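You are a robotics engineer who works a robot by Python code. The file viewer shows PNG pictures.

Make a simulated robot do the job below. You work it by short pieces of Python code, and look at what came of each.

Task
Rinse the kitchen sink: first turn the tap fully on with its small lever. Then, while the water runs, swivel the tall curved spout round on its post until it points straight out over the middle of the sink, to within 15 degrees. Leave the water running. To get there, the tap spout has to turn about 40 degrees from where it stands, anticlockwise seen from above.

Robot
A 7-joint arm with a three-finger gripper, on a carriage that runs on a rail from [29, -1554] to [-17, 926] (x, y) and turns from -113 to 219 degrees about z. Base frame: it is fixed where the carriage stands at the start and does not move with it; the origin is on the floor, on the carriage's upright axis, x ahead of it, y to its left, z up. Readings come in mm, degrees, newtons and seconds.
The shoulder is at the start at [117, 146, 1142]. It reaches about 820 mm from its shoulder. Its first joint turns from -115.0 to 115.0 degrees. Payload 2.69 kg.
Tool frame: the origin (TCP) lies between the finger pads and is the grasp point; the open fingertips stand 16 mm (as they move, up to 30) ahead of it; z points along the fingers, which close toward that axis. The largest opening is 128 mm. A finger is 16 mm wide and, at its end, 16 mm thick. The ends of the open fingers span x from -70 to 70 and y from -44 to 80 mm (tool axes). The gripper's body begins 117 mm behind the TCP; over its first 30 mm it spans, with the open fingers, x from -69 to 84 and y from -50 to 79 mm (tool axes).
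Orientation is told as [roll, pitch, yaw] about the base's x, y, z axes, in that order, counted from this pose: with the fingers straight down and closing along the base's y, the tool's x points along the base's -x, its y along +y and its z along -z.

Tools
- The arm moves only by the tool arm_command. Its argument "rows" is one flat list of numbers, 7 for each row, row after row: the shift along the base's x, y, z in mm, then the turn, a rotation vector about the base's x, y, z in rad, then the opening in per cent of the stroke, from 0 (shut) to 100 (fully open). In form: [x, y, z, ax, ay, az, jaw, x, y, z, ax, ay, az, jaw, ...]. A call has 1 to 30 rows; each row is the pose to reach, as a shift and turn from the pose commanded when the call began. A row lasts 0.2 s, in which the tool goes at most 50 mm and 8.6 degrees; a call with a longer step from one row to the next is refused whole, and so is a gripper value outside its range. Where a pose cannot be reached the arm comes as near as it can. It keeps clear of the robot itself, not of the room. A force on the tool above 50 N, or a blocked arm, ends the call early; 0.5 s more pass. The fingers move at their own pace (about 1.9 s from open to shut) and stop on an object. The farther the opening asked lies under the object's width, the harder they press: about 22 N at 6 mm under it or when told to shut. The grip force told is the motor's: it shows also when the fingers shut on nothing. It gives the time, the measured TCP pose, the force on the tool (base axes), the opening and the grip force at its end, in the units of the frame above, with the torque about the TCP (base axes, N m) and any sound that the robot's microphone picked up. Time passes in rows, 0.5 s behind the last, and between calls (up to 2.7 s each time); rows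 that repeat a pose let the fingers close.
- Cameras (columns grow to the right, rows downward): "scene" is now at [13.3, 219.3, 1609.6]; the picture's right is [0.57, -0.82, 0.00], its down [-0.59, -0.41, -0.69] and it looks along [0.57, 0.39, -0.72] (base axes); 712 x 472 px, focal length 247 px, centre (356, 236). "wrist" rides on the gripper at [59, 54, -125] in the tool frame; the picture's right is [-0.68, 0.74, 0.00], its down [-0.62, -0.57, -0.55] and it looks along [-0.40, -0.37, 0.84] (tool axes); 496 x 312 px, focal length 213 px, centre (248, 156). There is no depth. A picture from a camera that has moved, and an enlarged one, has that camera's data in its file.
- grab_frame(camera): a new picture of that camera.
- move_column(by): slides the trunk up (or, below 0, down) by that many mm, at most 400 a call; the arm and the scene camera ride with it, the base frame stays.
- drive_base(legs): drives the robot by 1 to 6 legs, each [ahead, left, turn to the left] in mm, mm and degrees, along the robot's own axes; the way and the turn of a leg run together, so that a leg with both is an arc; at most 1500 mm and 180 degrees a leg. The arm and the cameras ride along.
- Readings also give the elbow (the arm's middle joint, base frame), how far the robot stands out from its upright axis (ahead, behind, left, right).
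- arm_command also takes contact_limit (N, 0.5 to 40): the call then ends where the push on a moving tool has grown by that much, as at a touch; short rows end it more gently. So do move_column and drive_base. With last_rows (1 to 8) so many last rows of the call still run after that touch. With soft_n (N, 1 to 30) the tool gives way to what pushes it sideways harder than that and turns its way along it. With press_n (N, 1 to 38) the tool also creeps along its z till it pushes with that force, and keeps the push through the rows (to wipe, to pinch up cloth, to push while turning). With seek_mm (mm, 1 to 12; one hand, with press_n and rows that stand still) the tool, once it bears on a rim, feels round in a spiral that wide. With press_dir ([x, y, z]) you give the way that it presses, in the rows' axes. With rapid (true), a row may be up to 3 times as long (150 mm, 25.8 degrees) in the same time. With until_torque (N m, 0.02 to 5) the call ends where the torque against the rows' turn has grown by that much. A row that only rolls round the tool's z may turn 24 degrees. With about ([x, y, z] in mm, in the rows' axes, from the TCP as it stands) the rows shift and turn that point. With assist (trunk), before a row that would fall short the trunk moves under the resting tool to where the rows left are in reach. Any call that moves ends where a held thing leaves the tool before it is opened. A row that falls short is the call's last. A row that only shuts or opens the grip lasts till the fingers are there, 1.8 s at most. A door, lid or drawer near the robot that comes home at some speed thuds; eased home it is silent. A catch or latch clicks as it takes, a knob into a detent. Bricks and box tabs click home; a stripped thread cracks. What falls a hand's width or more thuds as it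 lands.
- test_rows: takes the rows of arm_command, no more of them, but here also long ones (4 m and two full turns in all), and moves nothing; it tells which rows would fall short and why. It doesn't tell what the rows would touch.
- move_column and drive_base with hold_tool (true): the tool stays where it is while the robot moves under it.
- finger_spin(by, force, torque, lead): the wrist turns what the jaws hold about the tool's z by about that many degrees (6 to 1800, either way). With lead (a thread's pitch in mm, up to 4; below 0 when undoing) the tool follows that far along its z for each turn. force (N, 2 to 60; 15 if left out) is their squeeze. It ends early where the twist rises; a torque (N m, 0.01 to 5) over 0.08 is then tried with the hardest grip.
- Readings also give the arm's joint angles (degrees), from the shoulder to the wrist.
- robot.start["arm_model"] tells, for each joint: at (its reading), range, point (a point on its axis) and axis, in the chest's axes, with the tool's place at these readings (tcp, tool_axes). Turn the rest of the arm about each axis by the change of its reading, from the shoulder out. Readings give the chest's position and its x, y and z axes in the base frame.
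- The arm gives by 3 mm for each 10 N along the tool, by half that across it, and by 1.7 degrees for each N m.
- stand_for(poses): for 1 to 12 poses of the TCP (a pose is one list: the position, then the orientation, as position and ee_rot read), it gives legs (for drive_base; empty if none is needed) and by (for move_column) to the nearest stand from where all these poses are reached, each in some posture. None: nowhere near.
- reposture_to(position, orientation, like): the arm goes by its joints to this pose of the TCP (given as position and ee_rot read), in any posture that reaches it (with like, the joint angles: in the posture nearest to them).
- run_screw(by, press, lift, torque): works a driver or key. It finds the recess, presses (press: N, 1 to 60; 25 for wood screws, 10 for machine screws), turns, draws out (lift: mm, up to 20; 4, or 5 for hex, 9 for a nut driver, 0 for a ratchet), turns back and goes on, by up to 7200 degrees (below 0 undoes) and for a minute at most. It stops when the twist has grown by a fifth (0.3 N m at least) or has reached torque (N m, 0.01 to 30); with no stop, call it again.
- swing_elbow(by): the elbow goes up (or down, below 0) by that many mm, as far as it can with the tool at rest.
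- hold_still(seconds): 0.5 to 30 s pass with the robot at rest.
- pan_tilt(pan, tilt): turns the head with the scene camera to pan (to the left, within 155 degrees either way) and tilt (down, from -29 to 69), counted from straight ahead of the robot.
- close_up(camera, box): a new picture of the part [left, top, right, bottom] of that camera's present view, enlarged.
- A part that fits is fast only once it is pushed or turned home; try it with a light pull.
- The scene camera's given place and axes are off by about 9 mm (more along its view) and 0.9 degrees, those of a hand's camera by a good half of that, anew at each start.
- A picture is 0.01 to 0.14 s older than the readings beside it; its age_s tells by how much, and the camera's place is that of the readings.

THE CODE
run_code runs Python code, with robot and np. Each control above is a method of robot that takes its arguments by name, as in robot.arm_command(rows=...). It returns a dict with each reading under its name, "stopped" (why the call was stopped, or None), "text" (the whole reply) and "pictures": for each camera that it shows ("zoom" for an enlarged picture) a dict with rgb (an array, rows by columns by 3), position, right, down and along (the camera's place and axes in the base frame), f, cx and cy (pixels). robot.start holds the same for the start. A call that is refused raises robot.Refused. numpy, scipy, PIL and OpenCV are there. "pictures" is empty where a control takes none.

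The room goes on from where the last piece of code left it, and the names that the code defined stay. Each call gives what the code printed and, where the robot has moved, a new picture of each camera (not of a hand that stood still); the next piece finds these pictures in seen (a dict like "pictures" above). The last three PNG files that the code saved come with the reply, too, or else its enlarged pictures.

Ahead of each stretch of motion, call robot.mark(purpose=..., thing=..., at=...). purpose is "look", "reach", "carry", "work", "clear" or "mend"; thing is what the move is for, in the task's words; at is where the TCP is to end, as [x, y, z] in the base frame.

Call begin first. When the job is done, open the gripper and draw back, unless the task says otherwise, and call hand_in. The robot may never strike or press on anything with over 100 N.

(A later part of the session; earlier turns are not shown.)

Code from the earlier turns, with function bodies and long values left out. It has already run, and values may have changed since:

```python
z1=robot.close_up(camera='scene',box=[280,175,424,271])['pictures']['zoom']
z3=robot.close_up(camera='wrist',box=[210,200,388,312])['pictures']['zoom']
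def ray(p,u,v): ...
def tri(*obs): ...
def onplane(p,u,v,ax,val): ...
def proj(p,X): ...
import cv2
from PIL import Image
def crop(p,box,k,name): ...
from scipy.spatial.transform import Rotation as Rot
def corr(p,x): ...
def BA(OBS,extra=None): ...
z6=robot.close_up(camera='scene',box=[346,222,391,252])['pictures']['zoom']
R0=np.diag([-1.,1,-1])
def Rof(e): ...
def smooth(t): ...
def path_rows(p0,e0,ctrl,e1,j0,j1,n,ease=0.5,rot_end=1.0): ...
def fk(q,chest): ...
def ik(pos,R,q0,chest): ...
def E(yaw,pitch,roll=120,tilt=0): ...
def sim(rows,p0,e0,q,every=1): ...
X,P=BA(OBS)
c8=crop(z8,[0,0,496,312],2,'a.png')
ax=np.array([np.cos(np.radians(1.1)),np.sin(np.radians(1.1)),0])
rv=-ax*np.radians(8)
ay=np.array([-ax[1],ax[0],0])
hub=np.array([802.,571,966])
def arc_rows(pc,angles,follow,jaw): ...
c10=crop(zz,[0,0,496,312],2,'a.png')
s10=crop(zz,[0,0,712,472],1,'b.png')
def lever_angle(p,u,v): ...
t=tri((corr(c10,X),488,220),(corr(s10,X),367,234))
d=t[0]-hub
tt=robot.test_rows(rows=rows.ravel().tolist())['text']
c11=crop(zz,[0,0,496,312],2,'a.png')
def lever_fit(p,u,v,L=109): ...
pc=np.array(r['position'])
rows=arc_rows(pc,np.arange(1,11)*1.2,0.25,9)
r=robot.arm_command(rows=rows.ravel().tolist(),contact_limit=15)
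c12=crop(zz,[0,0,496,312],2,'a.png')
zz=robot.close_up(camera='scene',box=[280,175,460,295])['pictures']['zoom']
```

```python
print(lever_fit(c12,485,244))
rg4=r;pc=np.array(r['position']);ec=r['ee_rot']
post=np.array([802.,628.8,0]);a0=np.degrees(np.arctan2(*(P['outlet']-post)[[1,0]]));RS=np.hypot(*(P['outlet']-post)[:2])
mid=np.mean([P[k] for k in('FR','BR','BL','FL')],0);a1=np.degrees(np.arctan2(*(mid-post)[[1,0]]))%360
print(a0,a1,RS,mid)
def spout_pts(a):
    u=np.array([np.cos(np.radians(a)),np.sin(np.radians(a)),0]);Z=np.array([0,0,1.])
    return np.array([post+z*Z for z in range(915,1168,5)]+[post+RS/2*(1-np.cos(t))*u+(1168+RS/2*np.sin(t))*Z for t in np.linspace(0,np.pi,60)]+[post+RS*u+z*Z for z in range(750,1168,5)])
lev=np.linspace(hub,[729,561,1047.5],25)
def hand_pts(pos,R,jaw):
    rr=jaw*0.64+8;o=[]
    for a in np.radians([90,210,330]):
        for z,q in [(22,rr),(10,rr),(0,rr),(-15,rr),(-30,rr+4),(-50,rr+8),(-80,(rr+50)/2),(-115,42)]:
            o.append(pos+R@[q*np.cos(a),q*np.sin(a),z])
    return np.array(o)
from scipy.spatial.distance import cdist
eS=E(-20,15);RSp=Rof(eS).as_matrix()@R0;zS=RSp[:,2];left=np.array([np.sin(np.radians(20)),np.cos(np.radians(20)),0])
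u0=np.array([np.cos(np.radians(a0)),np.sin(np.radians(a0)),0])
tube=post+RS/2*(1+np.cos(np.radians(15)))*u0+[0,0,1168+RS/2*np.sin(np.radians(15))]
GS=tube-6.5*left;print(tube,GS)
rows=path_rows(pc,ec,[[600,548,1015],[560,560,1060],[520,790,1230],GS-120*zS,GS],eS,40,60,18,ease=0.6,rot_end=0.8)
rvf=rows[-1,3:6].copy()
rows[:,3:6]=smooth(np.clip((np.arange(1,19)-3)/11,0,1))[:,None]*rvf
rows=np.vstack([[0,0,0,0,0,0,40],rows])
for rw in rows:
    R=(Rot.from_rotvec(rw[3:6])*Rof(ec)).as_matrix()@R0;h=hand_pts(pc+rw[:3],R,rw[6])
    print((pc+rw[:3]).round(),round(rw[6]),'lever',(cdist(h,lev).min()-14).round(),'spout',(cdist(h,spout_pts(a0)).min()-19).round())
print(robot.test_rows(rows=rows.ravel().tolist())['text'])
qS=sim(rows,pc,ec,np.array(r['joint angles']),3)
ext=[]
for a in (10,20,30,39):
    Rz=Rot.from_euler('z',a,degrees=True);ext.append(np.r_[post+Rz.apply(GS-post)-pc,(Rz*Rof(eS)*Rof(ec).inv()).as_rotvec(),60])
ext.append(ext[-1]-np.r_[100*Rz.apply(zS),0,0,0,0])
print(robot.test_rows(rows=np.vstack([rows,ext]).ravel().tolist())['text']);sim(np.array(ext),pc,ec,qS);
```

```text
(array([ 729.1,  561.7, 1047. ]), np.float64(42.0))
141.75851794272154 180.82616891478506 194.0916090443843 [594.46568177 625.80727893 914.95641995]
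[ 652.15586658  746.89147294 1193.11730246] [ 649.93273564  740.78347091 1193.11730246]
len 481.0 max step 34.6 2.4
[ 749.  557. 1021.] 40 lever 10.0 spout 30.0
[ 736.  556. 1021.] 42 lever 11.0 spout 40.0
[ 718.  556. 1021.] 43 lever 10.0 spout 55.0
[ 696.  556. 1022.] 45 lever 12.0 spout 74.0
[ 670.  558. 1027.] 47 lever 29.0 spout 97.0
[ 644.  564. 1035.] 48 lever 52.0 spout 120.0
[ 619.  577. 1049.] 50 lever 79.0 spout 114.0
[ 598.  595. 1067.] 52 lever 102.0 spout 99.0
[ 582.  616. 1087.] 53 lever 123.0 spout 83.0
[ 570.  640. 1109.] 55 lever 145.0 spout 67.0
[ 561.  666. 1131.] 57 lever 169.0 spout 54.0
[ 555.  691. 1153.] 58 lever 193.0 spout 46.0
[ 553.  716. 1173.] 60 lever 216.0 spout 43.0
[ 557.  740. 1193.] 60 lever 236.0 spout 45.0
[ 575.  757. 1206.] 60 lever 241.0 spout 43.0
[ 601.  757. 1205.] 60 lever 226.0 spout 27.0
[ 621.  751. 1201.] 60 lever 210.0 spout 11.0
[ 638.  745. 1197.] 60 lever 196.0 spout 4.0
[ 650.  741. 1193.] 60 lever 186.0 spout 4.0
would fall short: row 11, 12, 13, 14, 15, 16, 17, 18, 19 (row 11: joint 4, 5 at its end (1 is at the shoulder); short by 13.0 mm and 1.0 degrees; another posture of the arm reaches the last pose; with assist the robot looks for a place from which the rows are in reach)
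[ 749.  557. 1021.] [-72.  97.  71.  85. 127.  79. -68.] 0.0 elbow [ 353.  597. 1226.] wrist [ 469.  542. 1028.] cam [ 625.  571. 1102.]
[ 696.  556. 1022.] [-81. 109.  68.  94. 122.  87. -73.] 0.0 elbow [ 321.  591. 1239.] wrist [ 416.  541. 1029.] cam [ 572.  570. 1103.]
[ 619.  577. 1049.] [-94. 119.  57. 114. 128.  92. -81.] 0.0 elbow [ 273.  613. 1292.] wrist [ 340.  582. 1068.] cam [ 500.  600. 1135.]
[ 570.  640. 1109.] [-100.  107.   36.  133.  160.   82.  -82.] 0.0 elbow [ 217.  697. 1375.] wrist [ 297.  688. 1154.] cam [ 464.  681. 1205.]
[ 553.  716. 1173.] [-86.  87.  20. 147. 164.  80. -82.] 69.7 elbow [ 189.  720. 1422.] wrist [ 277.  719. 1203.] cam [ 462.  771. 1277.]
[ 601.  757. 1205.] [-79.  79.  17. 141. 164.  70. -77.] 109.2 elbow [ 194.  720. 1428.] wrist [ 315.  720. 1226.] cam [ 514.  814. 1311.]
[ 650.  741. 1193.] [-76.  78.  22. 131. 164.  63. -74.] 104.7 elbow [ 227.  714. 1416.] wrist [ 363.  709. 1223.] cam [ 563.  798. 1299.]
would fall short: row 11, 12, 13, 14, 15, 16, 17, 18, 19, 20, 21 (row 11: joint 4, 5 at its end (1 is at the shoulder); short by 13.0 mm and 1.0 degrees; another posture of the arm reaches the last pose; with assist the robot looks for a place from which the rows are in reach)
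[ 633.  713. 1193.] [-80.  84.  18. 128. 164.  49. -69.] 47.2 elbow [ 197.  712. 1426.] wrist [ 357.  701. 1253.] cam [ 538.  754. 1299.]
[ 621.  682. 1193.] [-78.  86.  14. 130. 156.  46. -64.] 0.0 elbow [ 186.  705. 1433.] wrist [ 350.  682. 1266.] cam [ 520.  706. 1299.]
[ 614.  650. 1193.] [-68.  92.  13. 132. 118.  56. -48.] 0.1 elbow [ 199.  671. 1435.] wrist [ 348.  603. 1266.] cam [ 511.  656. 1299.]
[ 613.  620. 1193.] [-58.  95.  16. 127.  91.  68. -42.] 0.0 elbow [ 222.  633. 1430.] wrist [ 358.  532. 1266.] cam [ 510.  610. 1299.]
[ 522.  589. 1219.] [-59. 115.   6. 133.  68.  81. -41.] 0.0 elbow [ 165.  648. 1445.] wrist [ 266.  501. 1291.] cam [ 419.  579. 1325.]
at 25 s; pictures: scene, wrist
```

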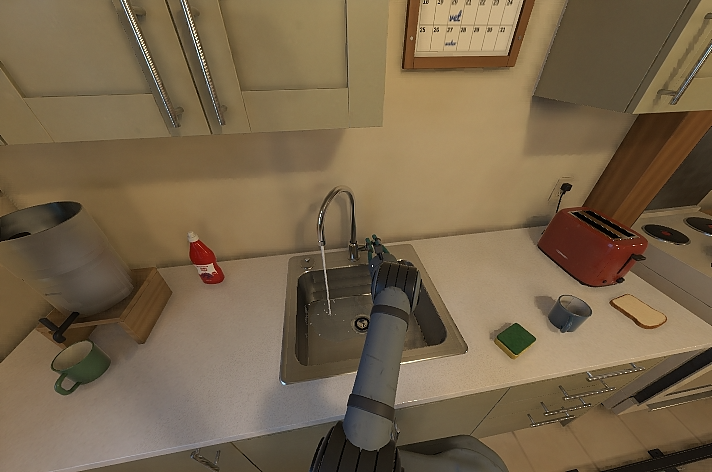

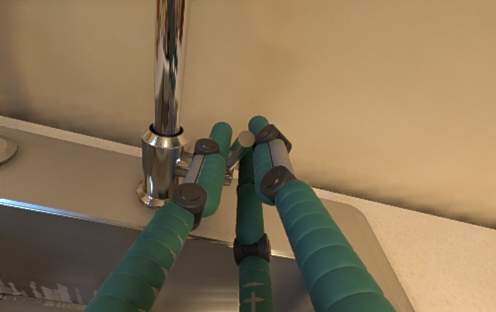

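```python
yw=18
eS=E(yw,10);RSp=Rof(eS).as_matrix()@R0;zS=RSp[:,2];left=np.array([-np.sin(np.radians(yw)),np.cos(np.radians(yw)),0])
tube=post+RS*u0+[0,0,1168]
GS=tube-8*left;print(tube,GS)
N=15
rows=path_rows(pc,ec,[[620,548,1018],[590,570,1060],[550,690,1175],GS-110*zS-8*left,GS],eS,40,66,N,ease=0.6)
rvf=rows[-1,3:6].copy()
rows[:,3:6]=smooth(np.clip((np.arange(1,N+1)-2)/9,0,1))[:,None]*rvf
rows=np.vstack([[0,0,0,0,0,0,40],rows])
for rw in rows:
    R=(Rot.from_rotvec(rw[3:6])*Rof(ec)).as_matrix()@R0;h=hand_pts(pc+rw[:3],R,rw[6])
    print((pc+rw[:3]).round(),round(rw[6]),'lever',(cdist(h,lev).min()-14).round(),'spout',(cdist(h,spout_pts(a0)).min()-19).round())
print(robot.test_rows(rows=rows.ravel().tolist())['text'])
qS=sim(rows,pc,ec,np.array(r['joint angles']),2)
ext=[]
for a in (10,20,30,39):
    Rz=Rot.from_euler('z',a,degrees=True);ext.append(np.r_[post+Rz.apply(GS-post)-pc,(Rz*Rof(eS)*Rof(ec).inv()).as_rotvec(),60])
ext.append(ext[-1]-np.r_[130*Rz.apply(zS),0,0,0,0])
print(robot.test_rows(rows=np.vstack([rows,ext]).ravel().tolist())['text']);sim(np.array(ext),pc,ec,qS);
```

```text
[ 649.5587111   748.93827924 1168.        ] [ 652.03084705  741.32982711 1168.        ]
len 400.0 max step 34.6 1.5
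[ 749.  557. 1021.] 40 lever 10.0 spout 30.0
[ 735.  556. 1021.] 43 lever 11.0 spout 40.0
[ 716.  556. 1022.] 45 lever 11.0 spout 56.0
[ 692.  556. 1025.] 48 lever 14.0 spout 77.0
[ 666.  560. 1031.] 50 lever 32.0 spout 102.0
[ 639.  569. 1044.] 53 lever 57.0 spout 117.0
[ 616.  584. 1062.] 56 lever 81.0 spout 101.0
[ 598.  603. 1084.] 58 lever 98.0 spout 86.0
[ 585.  625. 1107.] 61 lever 118.0 spout 72.0
[ 577.  649. 1130.] 63 lever 139.0 spout 62.0
[ 574.  673. 1152.] 66 lever 159.0 spout 54.0
[ 582.  698. 1168.] 66 lever 173.0 spout 43.0
[ 601.  717. 1174.] 66 lever 176.0 spout 26.0
[ 622.  728. 1173.] 66 lever 174.0 spout 9.0
[ 640.  736. 1170.] 66 lever 172.0 spout 5.0
[ 652.  741. 1168.] 66 lever 172.0 spout 3.0
every row is in reach
[ 749.  557. 1021.] [-72.  97.  71.  85. 127.  79. -68.] 0.0 elbow [ 353.  597. 1226.] wrist [ 469.  542. 1028.] cam [ 625.  571. 1102.]
[ 716.  556. 1022.] [-78. 104.  69.  90. 124.  84. -71.] 0.0 elbow [ 333.  593. 1234.] wrist [ 437.  541. 1029.] cam [ 592.  570. 1102.]
[ 666.  560. 1031.] [-85. 115.  64. 100. 118.  88. -74.] 0.0 elbow [ 301.  586. 1257.] wrist [ 387.  536. 1043.] cam [ 543.  571. 1114.]
[ 616.  584. 1062.] [-91. 123.  54. 111. 111.  88. -75.] 0.0 elbow [ 262.  588. 1303.] wrist [ 341.  539. 1086.] cam [ 496.  587. 1149.]
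[ 585.  625. 1107.] [-94. 125.  41. 120. 108.  83. -70.] 0.0 elbow [ 225.  612. 1355.] wrist [ 316.  557. 1145.] cam [ 469.  620. 1200.]
[ 574.  673. 1152.] [-95. 121.  30. 125. 110.  74. -61.] 0.0 elbow [ 192.  647. 1394.] wrist [ 311.  591. 1199.] cam [ 462.  663. 1248.]
[ 601.  717. 1174.] [-94. 111.  27. 121. 119.  65. -56.] 0.0 elbow [ 193.  676. 1402.] wrist [ 339.  631. 1222.] cam [ 489.  706. 1271.]
[ 640.  736. 1170.] [-91. 104.  31. 114. 124.  60. -55.] 0.0 elbow [ 220.  685. 1391.] wrist [ 377.  651. 1219.] cam [ 528.  725. 1267.]
[ 652.  741. 1168.] [-90. 101.  33. 112. 126.  59. -54.] 0.0 elbow [ 229.  688. 1386.] wrist [ 390.  656. 1217.] cam [ 540.  730. 1265.]
every row is in reach
[ 635.  714. 1168.] [-84. 107.  33. 110.  98.  70. -47.] 0.0 elbow [ 238.  649. 1383.] wrist [ 391.  584. 1217.] cam [ 526.  683. 1265.]
[ 623.  683. 1168.] [-76. 109.  37. 103.  74.  83. -43.] 0.0 elbow [ 256.  610. 1371.] wrist [ 405.  514. 1217.] cam [ 521.  635. 1265.]
[ 616.  651. 1168.] [-66. 105.  42.  91.  55.  98. -43.] 0.0 elbow [ 282.  569. 1352.] wrist [ 431.  446. 1217.] cam [ 524.  586. 1265.]
[ 615.  622. 1168.] [-55.  98.  48.  79.  39. 112. -45.] 0.0 elbow [ 313.  532. 1329.] wrist [ 464.  391. 1217.] cam [ 535.  543. 1265.]
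[ 545.  515. 1191.] [-42. 102.  47.  74.  16. 135. -58.] 0.1 elbow [ 284.  470. 1332.] wrist [ 395.  283. 1239.] cam [ 465.  435. 1287.]
at 25 s; pictures: scene, wrist
```

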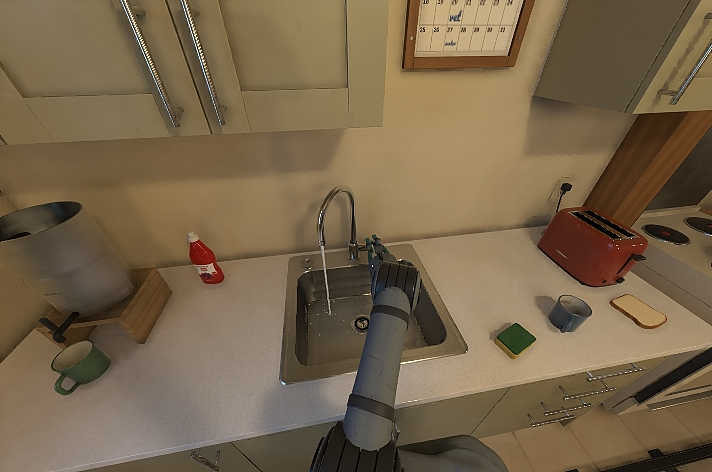

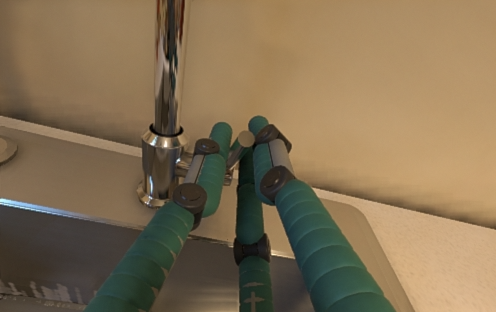

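```python
GS=tube-15*left
rows=path_rows(pc,ec,[[620,548,1018],[590,570,1060],[550,685,1175],GS-110*zS-4*left,GS],eS,40,66,N,ease=0.6)
rows[:,3:6]=smooth(np.clip((np.arange(1,N+1)-2)/9,0,1))[:,None]*rvf
print([ (cdist(hand_pts(pc+rw[:3],(Rot.from_rotvec(rw[3:6])*Rof(ec)).as_matrix()@R0,rw[6]),spout_pts(a0)).min()-19).round() for rw in rows[-5:]])
tt=robot.test_rows(rows=rows.ravel().tolist())['text'];print(tt)
if 'every row' in tt:
    robot.mark(purpose='clear',thing="tap's small lever",at=pc.tolist())
    r=robot.arm_command(rows=[0,0,0,0,0,0,40]);print(r['position'],r['finger_gap'],r['force'])
    robot.mark(purpose='reach',thing='tall curved spout',at=GS.tolist())
    r=robot.arm_command(rows=rows.ravel().tolist());print(r['text'])
zz=robot.grab_frame(camera='wrist')['pictures']['wrist'];zz['cam']='w';c13=crop(zz,[0,0,496,312],2,'a.png')
zz=robot.close_up(camera='scene',box=[280,175,460,295])['pictures']['zoom'];zz['cam']='s';s13=crop(zz,[0,0,712,472],1,'b.png')
```

```text
len 397.0 max step 34.3 1.5
[np.float64(42.0), np.float64(26.0), np.float64(14.0), np.float64(10.0), np.float64(10.0)]
every row is in reach
[747.9, 555.1, 1021.1] 51.2 [0.6, -0.2, -0.2]
time: 30.2
position: [654.7, 732.8, 1165.7]
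ee_rot: [78.4, 29.4, -77.7]
force: [0.3, 0.6, -0.6]
wrist_torque: [0.0, 0.01, -0.02]
finger_gap: 83.8
gripper_force: 0.0
joint angles: [-81.1, 94.1, 29.8, 118.2, 123.4, 62.7, -57.0]
elbow: [244.6, 679.6, 1395.7]
joints allow a turn about the tool's z of: [240.0, -120.0]
trunk travel left (down, up): [-779.0, 211.0]
robot x, y, heading: [-12.1, 566.3, -0.1]
stands out: [708.0, 218.0, 573.0, 2333.0]
chest position: [-11.0, 566.6, 1161.5]
chest axes: [[1.0, -0.0059, 0.0001], [0.0059, 1.0, 0.0], [-0.0001, 0.0, 1.0]]
head pan, tilt: [-8.0, 36.1]
at 30 s; pictures: scene, wrist, a.png, b.png
```

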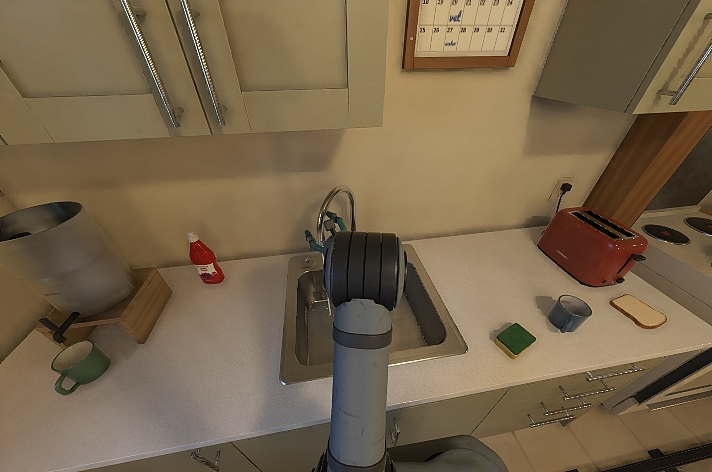

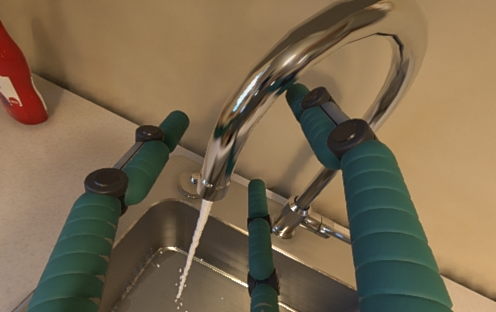

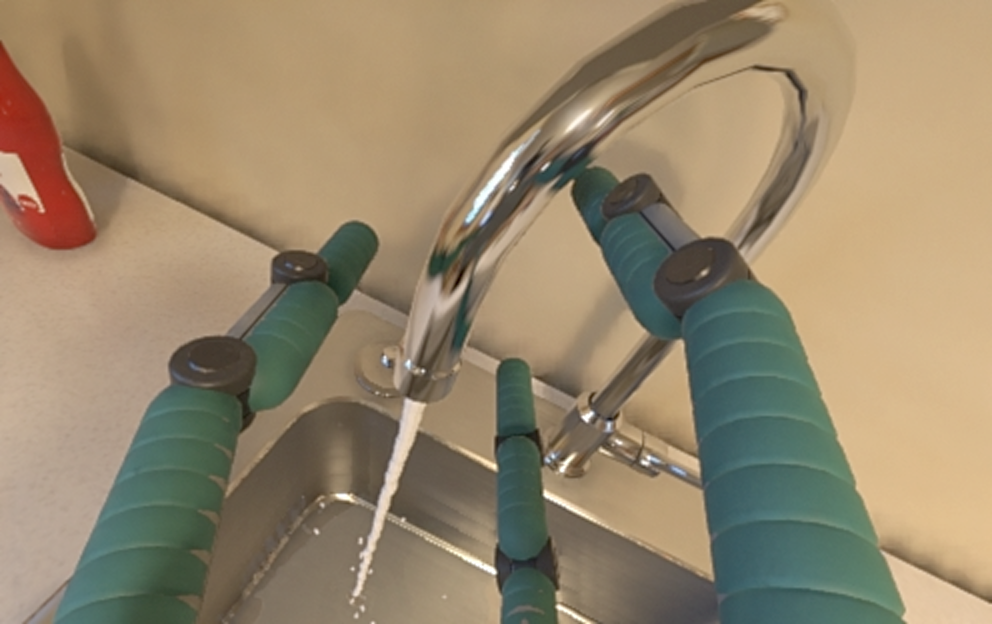

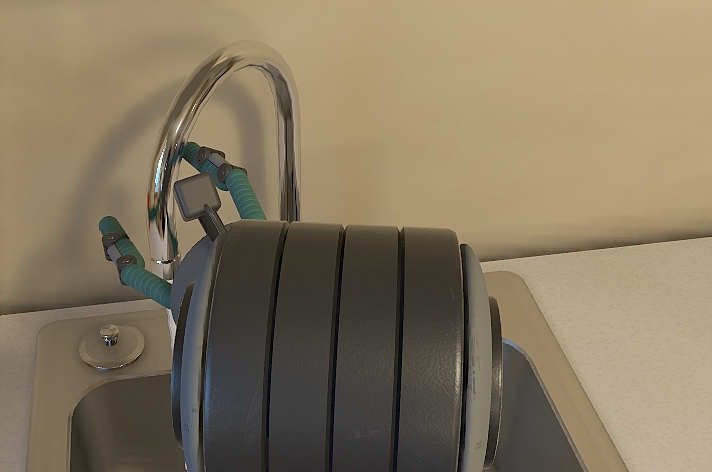

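```python
c13c=corr(c13,X)
print(proj(c13c,[P['outlet'],P['posttop'],P['knob'],tube,[729,561,1047.5],hub]))
print(tri((c13c,426,379),(corr(z1,X),209,341),(corr(z3,X),222,231)))
print(tri((c13c,599,409),(corr(z1,X),364,331),(corr(z3,X),202,202),(corr(c12,X),152,204)))
im=c13['rgb'].copy()
for q in proj(c13c,np.vstack([spout_pts(a0),lev])): cv2.circle(im,(int(q[0]),int(q[1])),1,(255,0,0),-1)
Image.fromarray(im).save('a.png')
```

```text
[[418.60081448 371.26221897]
 [599.77442168 404.06219671]
 [390.60281149 351.01947325]
 [441.73092296 292.31718068]
 [715.20444653 491.42744215]
 [644.07101074 451.01104178]]
(array([ 650.8,  747.2, 1119.8]), [2.4, 1.7, 2.0])
(array([797.7, 630. , 996. ]), [2.5, 1.9, 1.7, 0.7])
at 30 s; pictures: a.png
```

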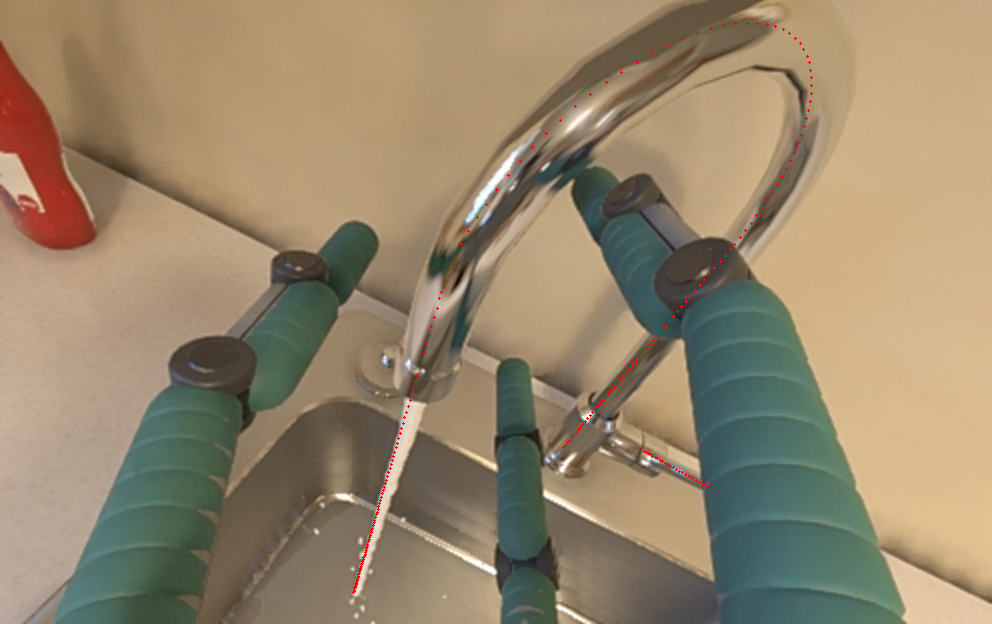

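```python
pc=np.array(r['position']);sh=5*left
robot.mark(purpose='reach',thing='tall curved spout',at=(pc+sh).tolist())
r=robot.arm_command(rows=[*(sh/2),0,0,0,54,*sh,0,0,0,42,*sh,0,0,0,25]);print(r['text']);rs0=r
pc=np.array(r['position']);pv=np.array([801,628.5,pc[2]])
ts=np.arange(1,21)/20;angs=39.5*(0.6*ts+0.4*smooth(ts))
rows=np.array([[*(pv+Rot.from_euler('z',a,degrees=True).apply(pc-pv)-pc),0,0,np.radians(a),25] for a in angs])
tt=robot.test_rows(rows=rows.ravel().tolist())['text'];print(tt)
if 'every row' in tt and r['stopped'] is None:
    robot.mark(purpose='work',thing='tall curved spout',at=(pc+rows[-1,:3]).tolist())
    r=robot.arm_command(rows=rows.ravel().tolist(),contact_limit=22);print(r['text'])
zz=robot.grab_frame(camera='wrist')['pictures']['wrist'];zz['cam']='w';c14=crop(zz,[0,0,496,312],2,'a.png')
zz=robot.close_up(camera='scene',box=[250,175,490,335])['pictures']['zoom'];zz['cam']='s';s14=crop(zz,[0,0,712,472],1,'b.png')
```

```text
time: 31.9
position: [652.1, 735.4, 1166.6]
ee_rot: [78.2, 30.5, -77.9]
force: [-0.9, 0.4, -0.4]
wrist_torque: [0.53, 0.11, -0.08]
finger_gap: 37.9
gripper_force: 19.9
joint angles: [-81.4, 93.7, 29.3, 118.8, 124.2, 62.4, -55.9]
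elbow: [238.1, 685.5, 1395.7]
joints allow a turn about the tool's z of: [240.0, -120.0]
trunk travel left (down, up): [-779.0, 211.0]
robot x, y, heading: [-12.1, 566.3, -0.1]
stands out: [702.0, 219.0, 573.0, 2333.0]
chest position: [-11.0, 566.6, 1161.5]
chest axes: [[1.0, -0.0059, 0.0], [0.0059, 1.0, 0.0], [0.0, 0.0, 1.0]]
head pan, tilt: [-8.0, 36.1]
every row is in reach
time: 37.5
position: [616.3, 617.3, 1166.7]
ee_rot: [78.1, 30.7, -38.4]
force: [-3.8, -0.1, -1.3]
wrist_torque: [0.42, 0.76, 0.04]
finger_gap: 37.9
gripper_force: 19.3
joint angles: [-48.5, 91.5, 46.0, 83.2, 38.3, 112.4, -45.9]
elbow: [323.0, 522.9, 1336.4]
joints allow a turn about the tool's z of: [230.0, -160.0]
trunk travel left (down, up): [-779.0, 211.0]
robot x, y, heading: [-12.1, 566.3, -0.1]
stands out: [666.0, 219.0, 573.0, 2333.0]
chest position: [-11.0, 566.2, 1162.6]
chest axes: [[1.0, -0.0058, -0.0001], [0.0058, 1.0, 0.0002], [0.0001, -0.0002, 1.0]]
head pan, tilt: [-8.0, 36.1]
at 37 s; pictures: scene, wrist, a.png, b.png
```

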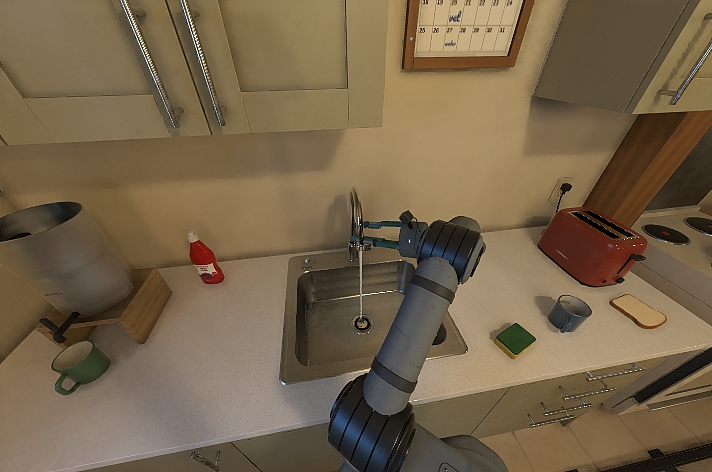

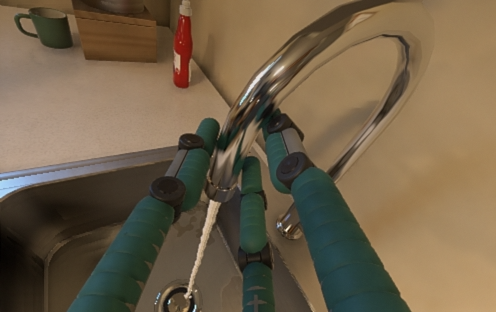

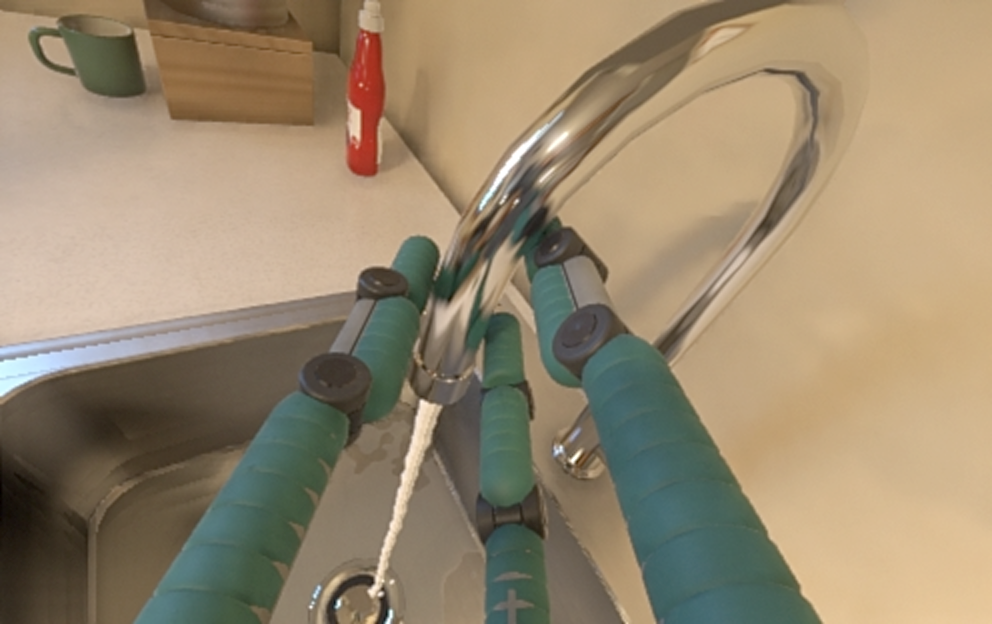

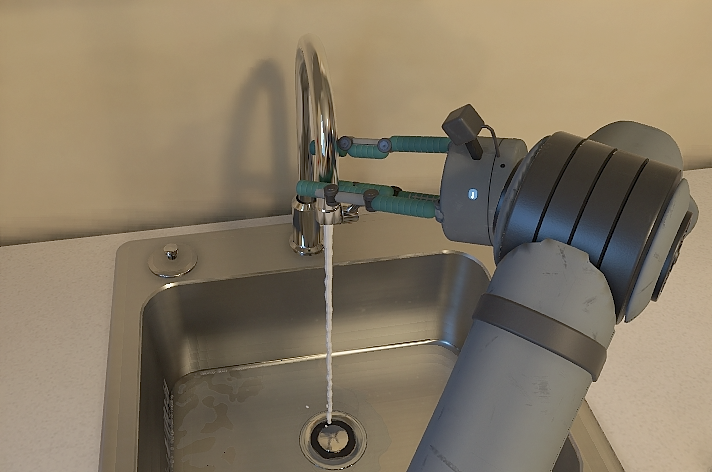

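```python
pc=np.array(r['position']);ec=r['ee_rot'];Rn=Rof(ec).as_matrix()@R0;zn=Rn[:,2];ln=np.cross([0,0,1],zn);ln/=np.linalg.norm(ln)
end=pc-140*zn-12*ln
rows=path_rows(pc,ec,[pc-25*zn-10*ln,end],ec,72,100,6,ease=0.7)
rows=np.vstack([[0,0,0,0,0,0,72],rows])
tt=robot.test_rows(rows=rows.ravel().tolist())['text'];print(tt)
if 'every row' in tt:
    robot.mark(purpose='clear',thing='tall curved spout',at=end.tolist())
    r=robot.arm_command(rows=rows.ravel().tolist());print(r['text'])
zz=robot.grab_frame(camera='wrist')['pictures']['wrist'];zz['cam']='w';c15=crop(zz,[0,0,496,312],2,'a.png')
zz=robot.close_up(camera='scene',box=[250,175,490,335])['pictures']['zoom'];zz['cam']='s';s15=crop(zz,[0,0,712,472],1,'b.png')
zz=robot.close_up(camera='scene',box=[325,220,397,268])['pictures']['zoom'];zz['cam']='s';s16=crop(zz,[0,0,712,472],1,'c.png')
print('lever tip at stop would be at',proj(corr(c15,X),[729.1,561.7,1047]),proj(corr(s16,X),[729.1,561.7,1047]))
```

```text
len 141.0 max step 30.8 0.0
every row is in reach
time: 40.6
position: [556.4, 493.0, 1193.0]
ee_rot: [78.2, 29.3, -38.5]
force: [-0.2, -0.3, 0.1]
wrist_torque: [-0.01, -0.03, 0.0]
finger_gap: 128.1
gripper_force: 0.0
joint angles: [-31.9, 91.5, 46.1, 76.0, 15.1, 135.8, -59.3]
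elbow: [298.4, 446.7, 1335.3]
joints allow a turn about the tool's z of: [230.0, -120.0]
trunk travel left (down, up): [-779.0, 211.0]
robot x, y, heading: [-12.1, 566.3, -0.1]
stands out: [621.0, 219.0, 573.0, 2333.0]
chest position: [-11.0, 566.4, 1162.6]
chest axes: [[1.0, -0.0059, -0.0001], [0.0059, 1.0, 0.0], [0.0001, 0.0, 1.0]]
head pan, tilt: [-8.0, 36.1]
lever tip at stop would be at [569.85409549 339.01552019] [484.20645444 212.68809233]
at 41 s; pictures: scene, wrist, a.png, b.png, c.png
```

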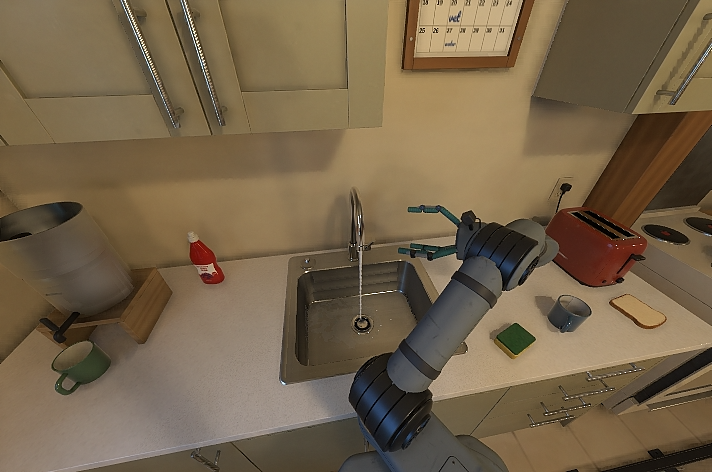

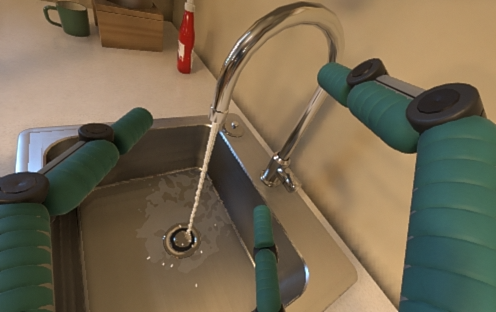

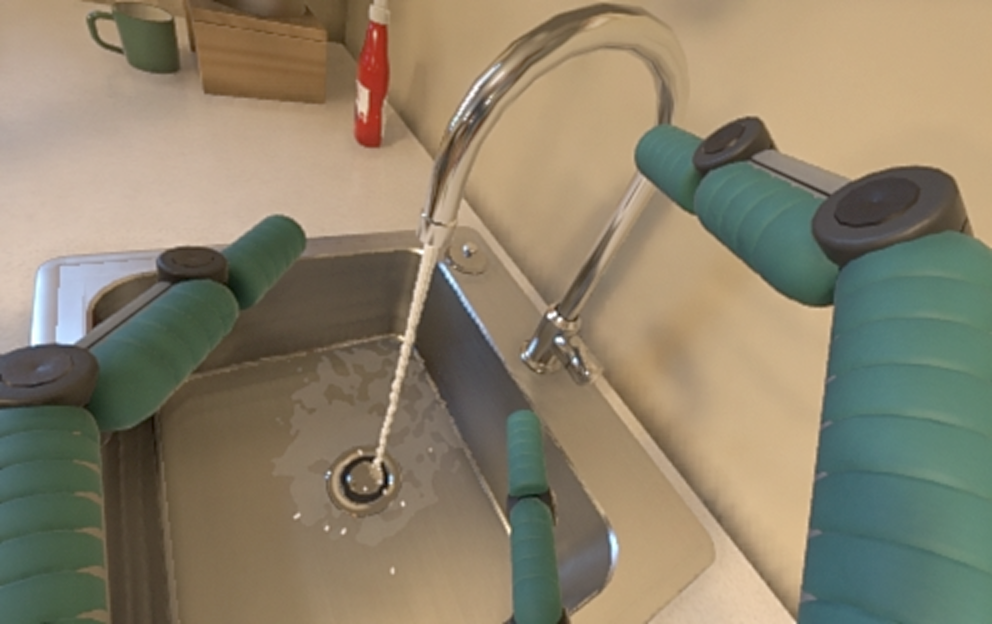

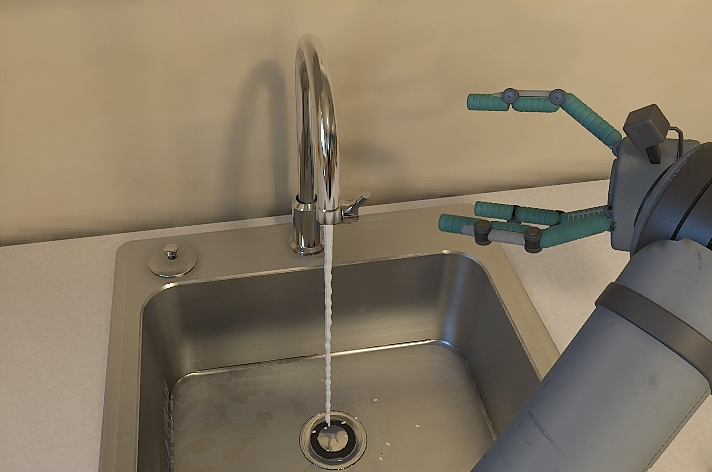

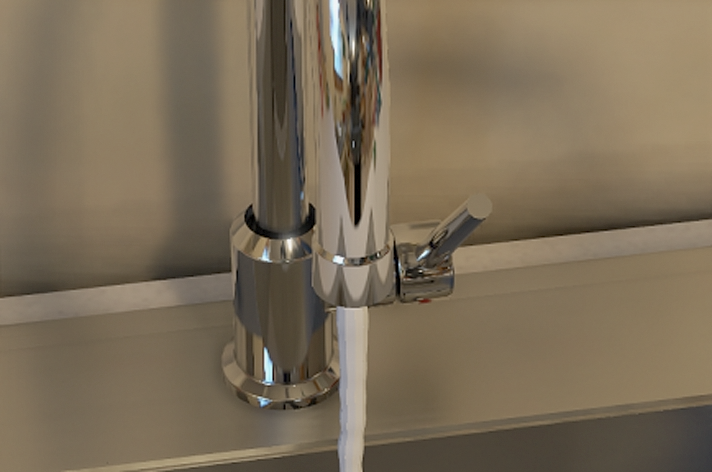

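```python
o=tri((corr(c15,X),435,238),(corr(s16,X),353,285));print(o)
print('spout',np.degrees(np.arctan2(*(o[0]-post)[[1,0]]))%360,'target',a1,'start',a0)
print('lever start',lever_fit(z6,381,53),'now',lever_fit(s16,480,206))
```

```text
(array([ 612.4,  629.8, 1115.5]), [0.7, 0.7])
spout 179.69780987214966 target 180.82616891478506 start 141.75851794272154
lever start (array([ 796.1,  564.7, 1074.8]), np.float64(3.1)) now (array([ 731.1,  562.9, 1048.8]), np.float64(40.6))
at 41 s; pictures: none, as the robot has not moved
```

Request:
hand_in()

```text
Handed in.
```

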